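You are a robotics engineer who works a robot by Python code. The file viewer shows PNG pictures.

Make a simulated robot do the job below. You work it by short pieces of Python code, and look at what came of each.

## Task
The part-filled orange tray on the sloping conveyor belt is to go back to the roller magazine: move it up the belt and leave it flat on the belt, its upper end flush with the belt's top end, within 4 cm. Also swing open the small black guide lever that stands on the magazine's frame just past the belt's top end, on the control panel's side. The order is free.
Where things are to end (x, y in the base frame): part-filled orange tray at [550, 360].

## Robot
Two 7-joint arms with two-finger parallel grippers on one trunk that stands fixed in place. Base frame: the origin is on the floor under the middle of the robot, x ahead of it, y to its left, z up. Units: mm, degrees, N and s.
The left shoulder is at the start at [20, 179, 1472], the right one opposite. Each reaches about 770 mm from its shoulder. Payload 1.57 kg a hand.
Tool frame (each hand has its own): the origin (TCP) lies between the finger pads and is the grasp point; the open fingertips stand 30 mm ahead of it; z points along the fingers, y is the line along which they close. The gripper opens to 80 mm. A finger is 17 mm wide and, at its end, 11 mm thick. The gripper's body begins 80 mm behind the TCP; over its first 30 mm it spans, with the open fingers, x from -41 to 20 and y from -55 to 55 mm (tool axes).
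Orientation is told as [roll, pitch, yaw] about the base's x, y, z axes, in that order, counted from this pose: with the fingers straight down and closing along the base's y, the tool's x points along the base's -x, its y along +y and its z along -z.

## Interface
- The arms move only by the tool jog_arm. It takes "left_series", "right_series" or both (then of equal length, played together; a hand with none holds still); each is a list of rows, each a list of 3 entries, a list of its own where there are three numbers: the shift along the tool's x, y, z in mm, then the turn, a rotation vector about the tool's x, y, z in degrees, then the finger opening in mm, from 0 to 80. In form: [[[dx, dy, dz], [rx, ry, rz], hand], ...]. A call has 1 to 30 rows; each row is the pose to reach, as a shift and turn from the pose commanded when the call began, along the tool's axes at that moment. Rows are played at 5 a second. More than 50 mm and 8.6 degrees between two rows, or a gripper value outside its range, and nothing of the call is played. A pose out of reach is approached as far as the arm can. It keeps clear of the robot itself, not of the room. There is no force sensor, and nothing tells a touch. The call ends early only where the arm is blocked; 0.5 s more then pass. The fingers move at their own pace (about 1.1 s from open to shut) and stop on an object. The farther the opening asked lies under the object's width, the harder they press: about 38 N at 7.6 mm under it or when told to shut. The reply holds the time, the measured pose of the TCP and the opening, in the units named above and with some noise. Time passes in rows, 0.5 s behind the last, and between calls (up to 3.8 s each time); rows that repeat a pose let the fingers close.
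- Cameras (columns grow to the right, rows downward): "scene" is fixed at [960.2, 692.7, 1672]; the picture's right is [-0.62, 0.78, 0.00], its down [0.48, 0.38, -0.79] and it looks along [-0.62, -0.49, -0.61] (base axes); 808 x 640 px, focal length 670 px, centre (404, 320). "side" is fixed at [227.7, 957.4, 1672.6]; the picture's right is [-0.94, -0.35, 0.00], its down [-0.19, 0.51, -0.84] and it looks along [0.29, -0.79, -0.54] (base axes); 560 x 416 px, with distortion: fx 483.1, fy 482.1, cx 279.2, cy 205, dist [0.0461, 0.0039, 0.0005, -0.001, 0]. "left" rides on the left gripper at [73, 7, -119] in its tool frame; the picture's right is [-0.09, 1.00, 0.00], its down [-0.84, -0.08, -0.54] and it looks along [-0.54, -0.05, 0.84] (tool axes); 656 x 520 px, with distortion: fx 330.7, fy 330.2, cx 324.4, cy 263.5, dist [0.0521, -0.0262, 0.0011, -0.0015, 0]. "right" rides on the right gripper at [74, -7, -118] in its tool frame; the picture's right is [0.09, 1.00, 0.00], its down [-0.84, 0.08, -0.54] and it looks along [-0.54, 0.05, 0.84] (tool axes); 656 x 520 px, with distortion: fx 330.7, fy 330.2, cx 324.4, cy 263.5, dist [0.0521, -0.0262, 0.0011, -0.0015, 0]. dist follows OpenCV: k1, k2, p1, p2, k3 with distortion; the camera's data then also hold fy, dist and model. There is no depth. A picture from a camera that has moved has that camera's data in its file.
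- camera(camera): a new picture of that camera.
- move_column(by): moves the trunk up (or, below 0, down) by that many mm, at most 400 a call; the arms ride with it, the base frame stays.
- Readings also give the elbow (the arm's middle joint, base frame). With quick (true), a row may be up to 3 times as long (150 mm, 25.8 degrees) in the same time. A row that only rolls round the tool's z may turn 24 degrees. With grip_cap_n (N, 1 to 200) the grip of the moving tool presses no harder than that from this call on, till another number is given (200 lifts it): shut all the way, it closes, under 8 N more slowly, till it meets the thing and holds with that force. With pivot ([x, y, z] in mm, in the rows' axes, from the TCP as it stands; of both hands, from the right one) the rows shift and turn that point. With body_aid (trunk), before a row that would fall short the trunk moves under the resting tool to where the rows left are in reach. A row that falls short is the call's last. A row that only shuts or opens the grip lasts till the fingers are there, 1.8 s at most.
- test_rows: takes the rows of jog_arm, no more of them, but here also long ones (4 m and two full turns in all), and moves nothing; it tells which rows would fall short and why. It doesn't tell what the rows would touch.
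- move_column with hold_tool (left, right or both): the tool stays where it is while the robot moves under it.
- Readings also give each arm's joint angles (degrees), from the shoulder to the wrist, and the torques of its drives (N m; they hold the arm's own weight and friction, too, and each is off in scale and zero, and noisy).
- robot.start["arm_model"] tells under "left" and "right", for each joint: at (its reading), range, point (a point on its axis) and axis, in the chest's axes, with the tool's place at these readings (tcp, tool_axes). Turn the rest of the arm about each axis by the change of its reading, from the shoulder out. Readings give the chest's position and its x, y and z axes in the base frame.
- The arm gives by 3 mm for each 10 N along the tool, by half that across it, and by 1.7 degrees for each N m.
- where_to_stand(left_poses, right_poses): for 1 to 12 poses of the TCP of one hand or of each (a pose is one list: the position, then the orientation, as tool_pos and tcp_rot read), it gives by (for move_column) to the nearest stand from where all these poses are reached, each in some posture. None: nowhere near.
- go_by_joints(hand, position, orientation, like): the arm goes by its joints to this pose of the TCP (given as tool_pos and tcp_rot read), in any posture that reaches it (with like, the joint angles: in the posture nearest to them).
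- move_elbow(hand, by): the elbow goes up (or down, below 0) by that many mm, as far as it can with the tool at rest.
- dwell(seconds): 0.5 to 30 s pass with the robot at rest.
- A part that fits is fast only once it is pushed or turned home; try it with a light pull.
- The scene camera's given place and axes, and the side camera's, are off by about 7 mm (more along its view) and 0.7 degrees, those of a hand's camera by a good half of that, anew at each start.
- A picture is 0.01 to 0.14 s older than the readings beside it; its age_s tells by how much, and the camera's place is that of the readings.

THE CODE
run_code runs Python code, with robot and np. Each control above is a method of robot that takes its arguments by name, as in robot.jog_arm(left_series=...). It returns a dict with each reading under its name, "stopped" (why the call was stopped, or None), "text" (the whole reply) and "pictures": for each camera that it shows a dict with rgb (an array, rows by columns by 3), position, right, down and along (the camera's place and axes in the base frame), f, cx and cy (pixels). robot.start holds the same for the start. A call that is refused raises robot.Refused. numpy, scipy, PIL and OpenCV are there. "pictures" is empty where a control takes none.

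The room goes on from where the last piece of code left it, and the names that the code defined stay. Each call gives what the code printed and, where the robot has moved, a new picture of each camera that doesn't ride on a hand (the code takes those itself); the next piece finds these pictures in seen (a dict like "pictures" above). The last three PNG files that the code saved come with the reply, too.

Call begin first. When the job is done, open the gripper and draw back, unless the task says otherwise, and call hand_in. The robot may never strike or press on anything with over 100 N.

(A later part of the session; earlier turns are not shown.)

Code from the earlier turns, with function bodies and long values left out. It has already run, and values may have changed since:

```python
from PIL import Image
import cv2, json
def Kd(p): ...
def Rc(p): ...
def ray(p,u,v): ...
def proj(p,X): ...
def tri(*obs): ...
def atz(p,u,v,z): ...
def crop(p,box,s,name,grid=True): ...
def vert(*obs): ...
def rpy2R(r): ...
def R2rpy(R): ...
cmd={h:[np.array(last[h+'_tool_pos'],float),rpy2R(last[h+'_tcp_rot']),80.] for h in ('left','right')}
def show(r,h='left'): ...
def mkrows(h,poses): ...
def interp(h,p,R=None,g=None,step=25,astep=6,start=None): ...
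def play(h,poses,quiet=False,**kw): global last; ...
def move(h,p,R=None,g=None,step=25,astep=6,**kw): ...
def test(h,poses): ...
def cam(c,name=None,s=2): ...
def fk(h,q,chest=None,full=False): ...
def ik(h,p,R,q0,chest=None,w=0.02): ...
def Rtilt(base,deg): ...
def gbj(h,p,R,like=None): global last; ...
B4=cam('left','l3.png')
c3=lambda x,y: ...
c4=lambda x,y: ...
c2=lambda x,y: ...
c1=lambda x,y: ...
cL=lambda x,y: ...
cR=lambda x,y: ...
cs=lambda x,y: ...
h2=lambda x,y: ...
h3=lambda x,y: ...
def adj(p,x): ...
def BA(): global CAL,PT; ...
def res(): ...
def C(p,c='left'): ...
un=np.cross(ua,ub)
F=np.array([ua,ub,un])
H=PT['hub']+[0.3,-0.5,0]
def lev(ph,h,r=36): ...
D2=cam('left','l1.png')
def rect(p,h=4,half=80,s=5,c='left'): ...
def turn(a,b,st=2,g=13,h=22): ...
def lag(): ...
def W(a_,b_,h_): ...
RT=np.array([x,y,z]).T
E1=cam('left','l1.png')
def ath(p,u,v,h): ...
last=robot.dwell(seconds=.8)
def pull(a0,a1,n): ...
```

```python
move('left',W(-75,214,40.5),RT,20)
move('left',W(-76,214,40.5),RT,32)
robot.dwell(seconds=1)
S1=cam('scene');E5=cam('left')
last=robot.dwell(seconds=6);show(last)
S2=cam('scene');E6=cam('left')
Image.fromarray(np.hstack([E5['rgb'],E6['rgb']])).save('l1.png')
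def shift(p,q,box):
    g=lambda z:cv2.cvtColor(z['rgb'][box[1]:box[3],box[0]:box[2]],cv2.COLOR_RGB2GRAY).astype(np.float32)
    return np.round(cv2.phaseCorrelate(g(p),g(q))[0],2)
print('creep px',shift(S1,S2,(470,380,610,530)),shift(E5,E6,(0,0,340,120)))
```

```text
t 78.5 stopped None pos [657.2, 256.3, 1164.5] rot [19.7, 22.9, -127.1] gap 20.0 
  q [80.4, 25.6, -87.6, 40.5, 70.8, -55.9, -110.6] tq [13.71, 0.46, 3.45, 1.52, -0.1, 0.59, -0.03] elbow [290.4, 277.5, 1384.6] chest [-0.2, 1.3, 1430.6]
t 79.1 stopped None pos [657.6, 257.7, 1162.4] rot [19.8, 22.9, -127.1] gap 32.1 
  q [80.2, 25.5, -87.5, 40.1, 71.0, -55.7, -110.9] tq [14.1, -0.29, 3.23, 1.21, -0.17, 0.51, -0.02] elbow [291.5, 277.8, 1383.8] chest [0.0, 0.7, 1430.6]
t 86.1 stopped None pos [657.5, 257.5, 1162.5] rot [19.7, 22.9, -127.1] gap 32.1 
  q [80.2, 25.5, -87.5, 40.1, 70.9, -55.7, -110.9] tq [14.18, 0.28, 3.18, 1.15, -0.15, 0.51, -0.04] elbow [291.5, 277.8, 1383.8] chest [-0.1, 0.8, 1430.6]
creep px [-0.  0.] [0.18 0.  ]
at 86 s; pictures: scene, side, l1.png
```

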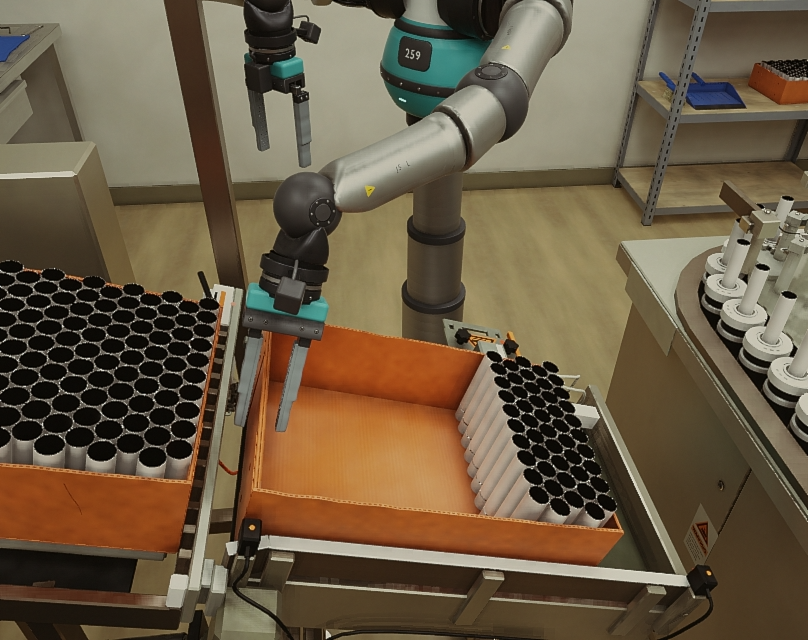

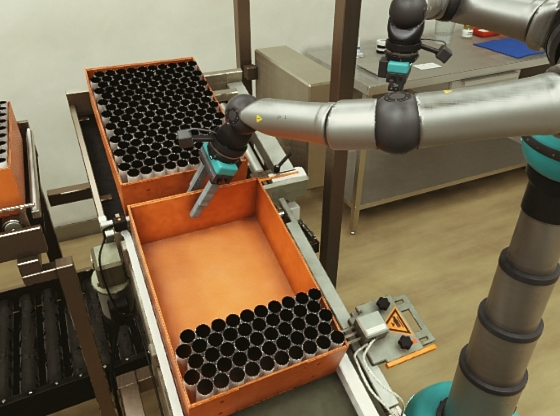

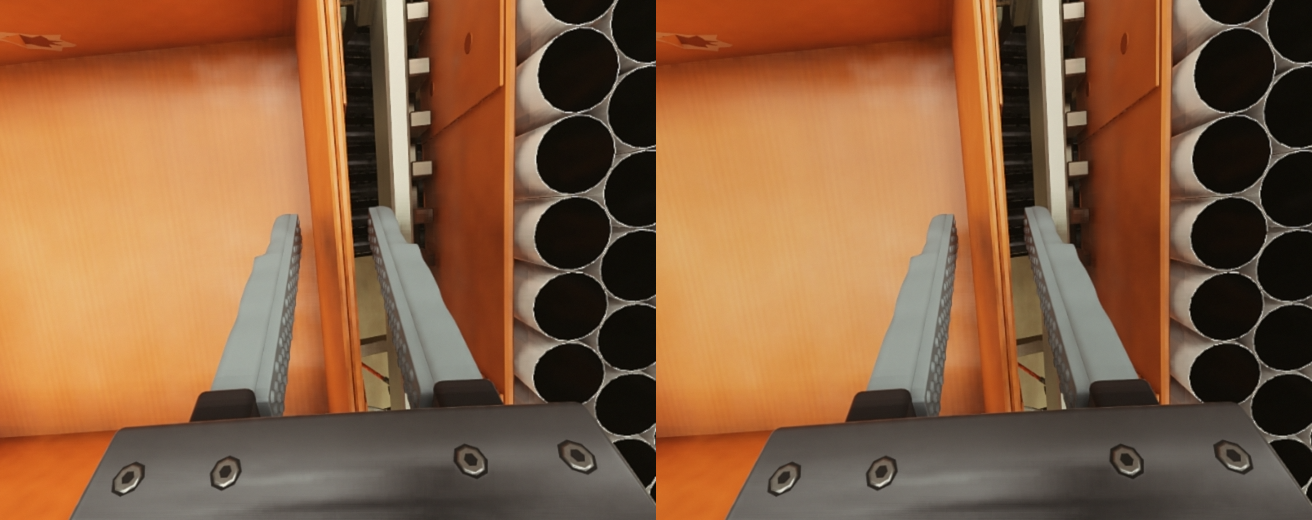

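```python
move('left',cmd['left'][0]-100*RT[:,2],step=12)
move('left',W(-70,110,190),RT,80)
robot.dwell(seconds=1)
G1=cam('left','l1.png')
move('left',[500,260,1340],rpy2R([0,0,-60]))
robot.dwell(seconds=1)
G2=cam('left','l2.png')
```

```text
t 88.4 stopped None pos [608.3, 249.1, 1249.0] rot [19.7, 22.9, -127.1] gap 32.1 
  q [89.2, 40.1, -88.9, 71.2, 68.6, -68.5, -96.1] tq [12.89, -0.12, 5.17, 0.87, -0.17, 0.34, -0.1] elbow [263.0, 345.7, 1432.7] chest [0.2, -0.0, 1432.7]
t 89.7 stopped None pos [553.1, 214.7, 1307.4] rot [19.8, 22.9, -127.0] gap 79.9 
  q [98.0, 45.2, -89.8, 90.1, 71.0, -79.0, -84.6] tq [11.0, -1.57, 5.62, 0.28, -0.23, 0.42, -0.09] elbow [242.8, 365.2, 1461.3] chest [0.8, 0.4, 1428.2]
t 93.6 stopped None pos [498.7, 259.2, 1340.2] rot [-0.1, 0.0, -59.8] gap 79.9 
  q [99.9, 40.6, -82.4, 66.0, 91.4, -105.9, -33.7] tq [12.31, -1.84, 4.37, 0.67, 0.02, 0.07, -0.04] elbow [254.7, 346.9, 1479.4] chest [0.2, 0.8, 1432.1]
at 95 s; pictures: scene, side, l1.png, l2.png
```

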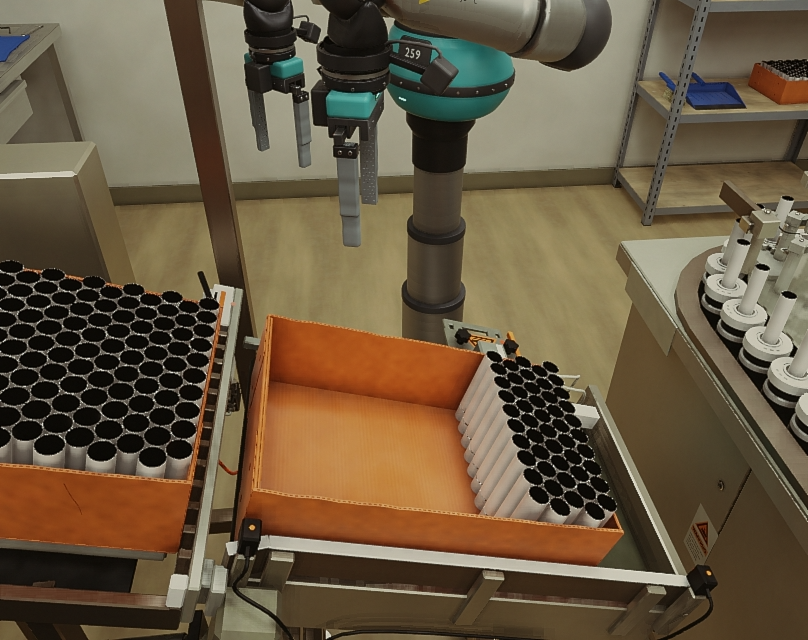

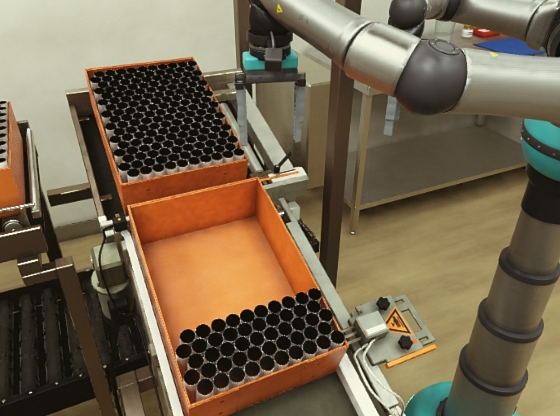

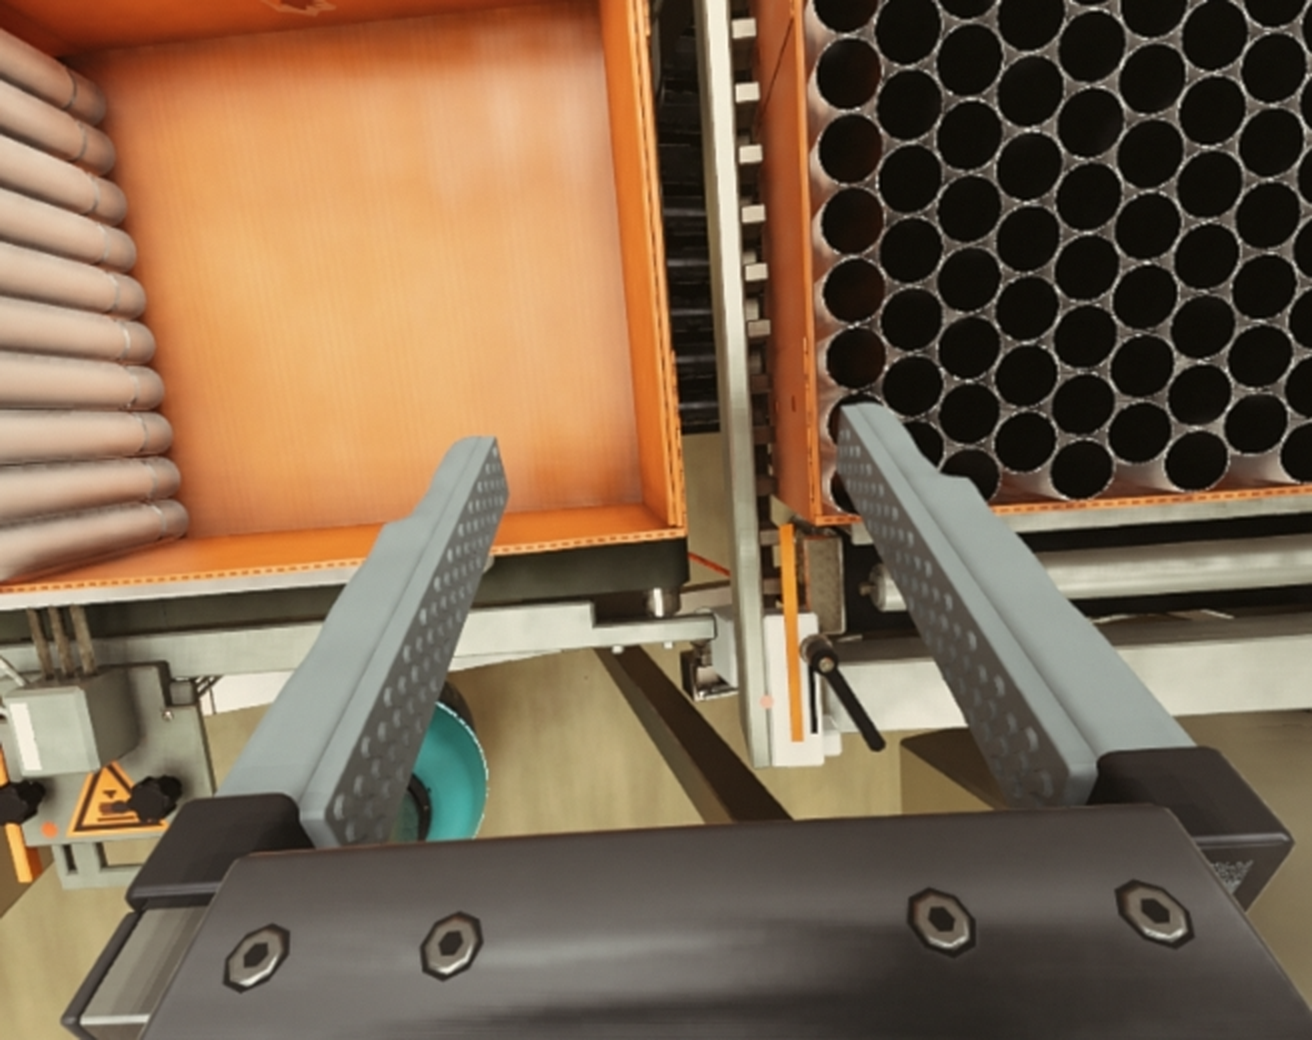

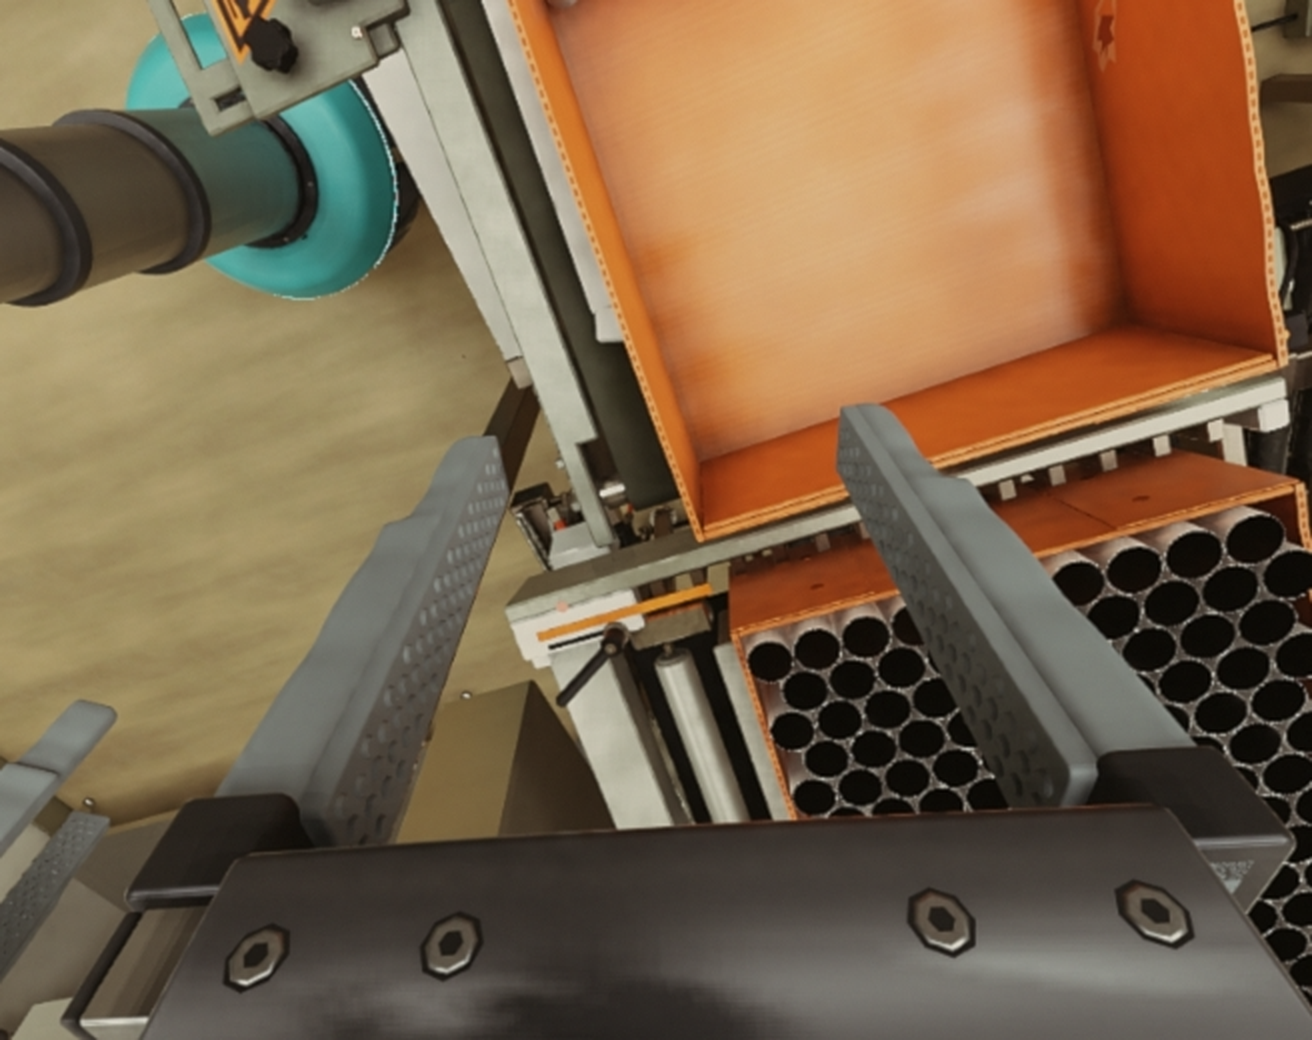

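```python
s_,d_=C(seen['scene'],'scene'),C(seen['side'],'side')
nt=tri((C(G1),*h2(686,536)),(C(G2),*h2(700,542)),(s_,269,315),(d_,259,178))
ft=tri((C(G2),*h2(1288,366)),(s_,251,489),(d_,127,205))
fl=tri((s_,623,531),(d_,189,409))
for k in (nt,ft,fl): print(k,F@(k[0]-H))
cen=(nt[0]+fl[0])/2
print('rim centre',cen,'mid',cen-48.5*un,'floor centre',cen-97*un)
move('left',[400,380,1340],rpy2R([0,0,0]))
last=robot.dwell(seconds=10);show(last)
S3=cam('scene');print('creep',shift(S1,S3,(470,380,610,530)))
```

```text
(array([ 566.5,  160.6, 1177.3]), [2.4, 3.9, 2.7, 3.1]) [-67.62  80.44  52.89]
(array([ 752.3,  348.6, 1182. ]), [1.4, 0.1, 1.4]) [-67.65 344.75  57.84]
(array([ 486.6,  612.4, 1061.4]), [1.0, 1.0]) [-461.01  343.41   58.84]
rim centre [ 526.55  386.5  1119.35] mid [ 537.15  375.9  1073.22] floor centre [ 547.75  365.3  1027.1 ]
t 97.1 stopped None pos [398.5, 379.4, 1338.7] rot [-0.2, -0.3, 0.3] gap 79.9 
  q [101.6, 68.4, -81.7, 87.2, 93.6, -108.9, 20.0] tq [7.8, -2.7, 4.98, 0.61, 0.04, 0.03, -0.08] elbow [150.4, 442.1, 1459.9] chest [0.3, 0.8, 1428.5]
t 107.1 stopped None pos [398.8, 379.1, 1338.6] rot [-0.2, -0.3, 0.2] gap 79.9 
  q [101.6, 68.3, -81.8, 87.1, 93.6, -108.9, 19.8] tq [8.17, -2.18, 4.97, 0.83, 0.07, 0.08, -0.05] elbow [146.9, 438.9, 1458.0] chest [0.3, 0.8, 1428.5]
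creep [0.01 0.  ]
at 107 s; pictures: scene, side
```

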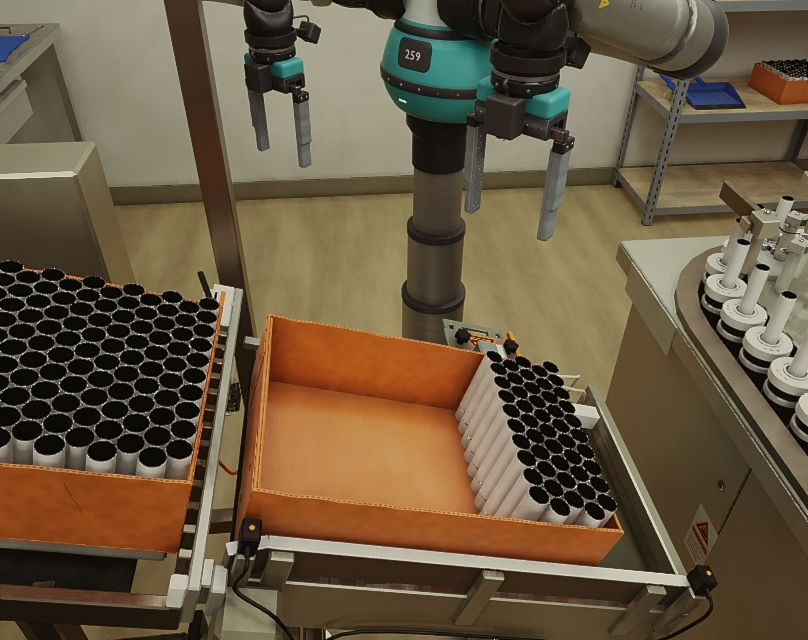

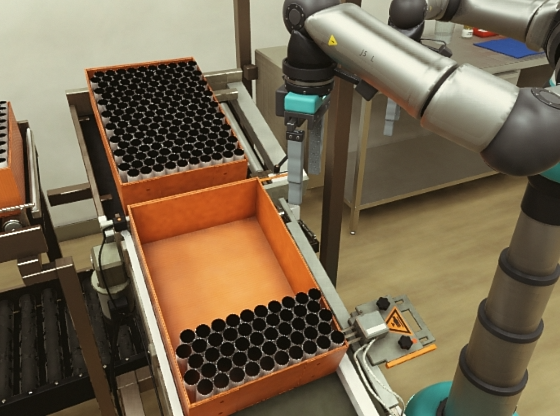

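Request:
hand_in()

```text
Handed in.
```

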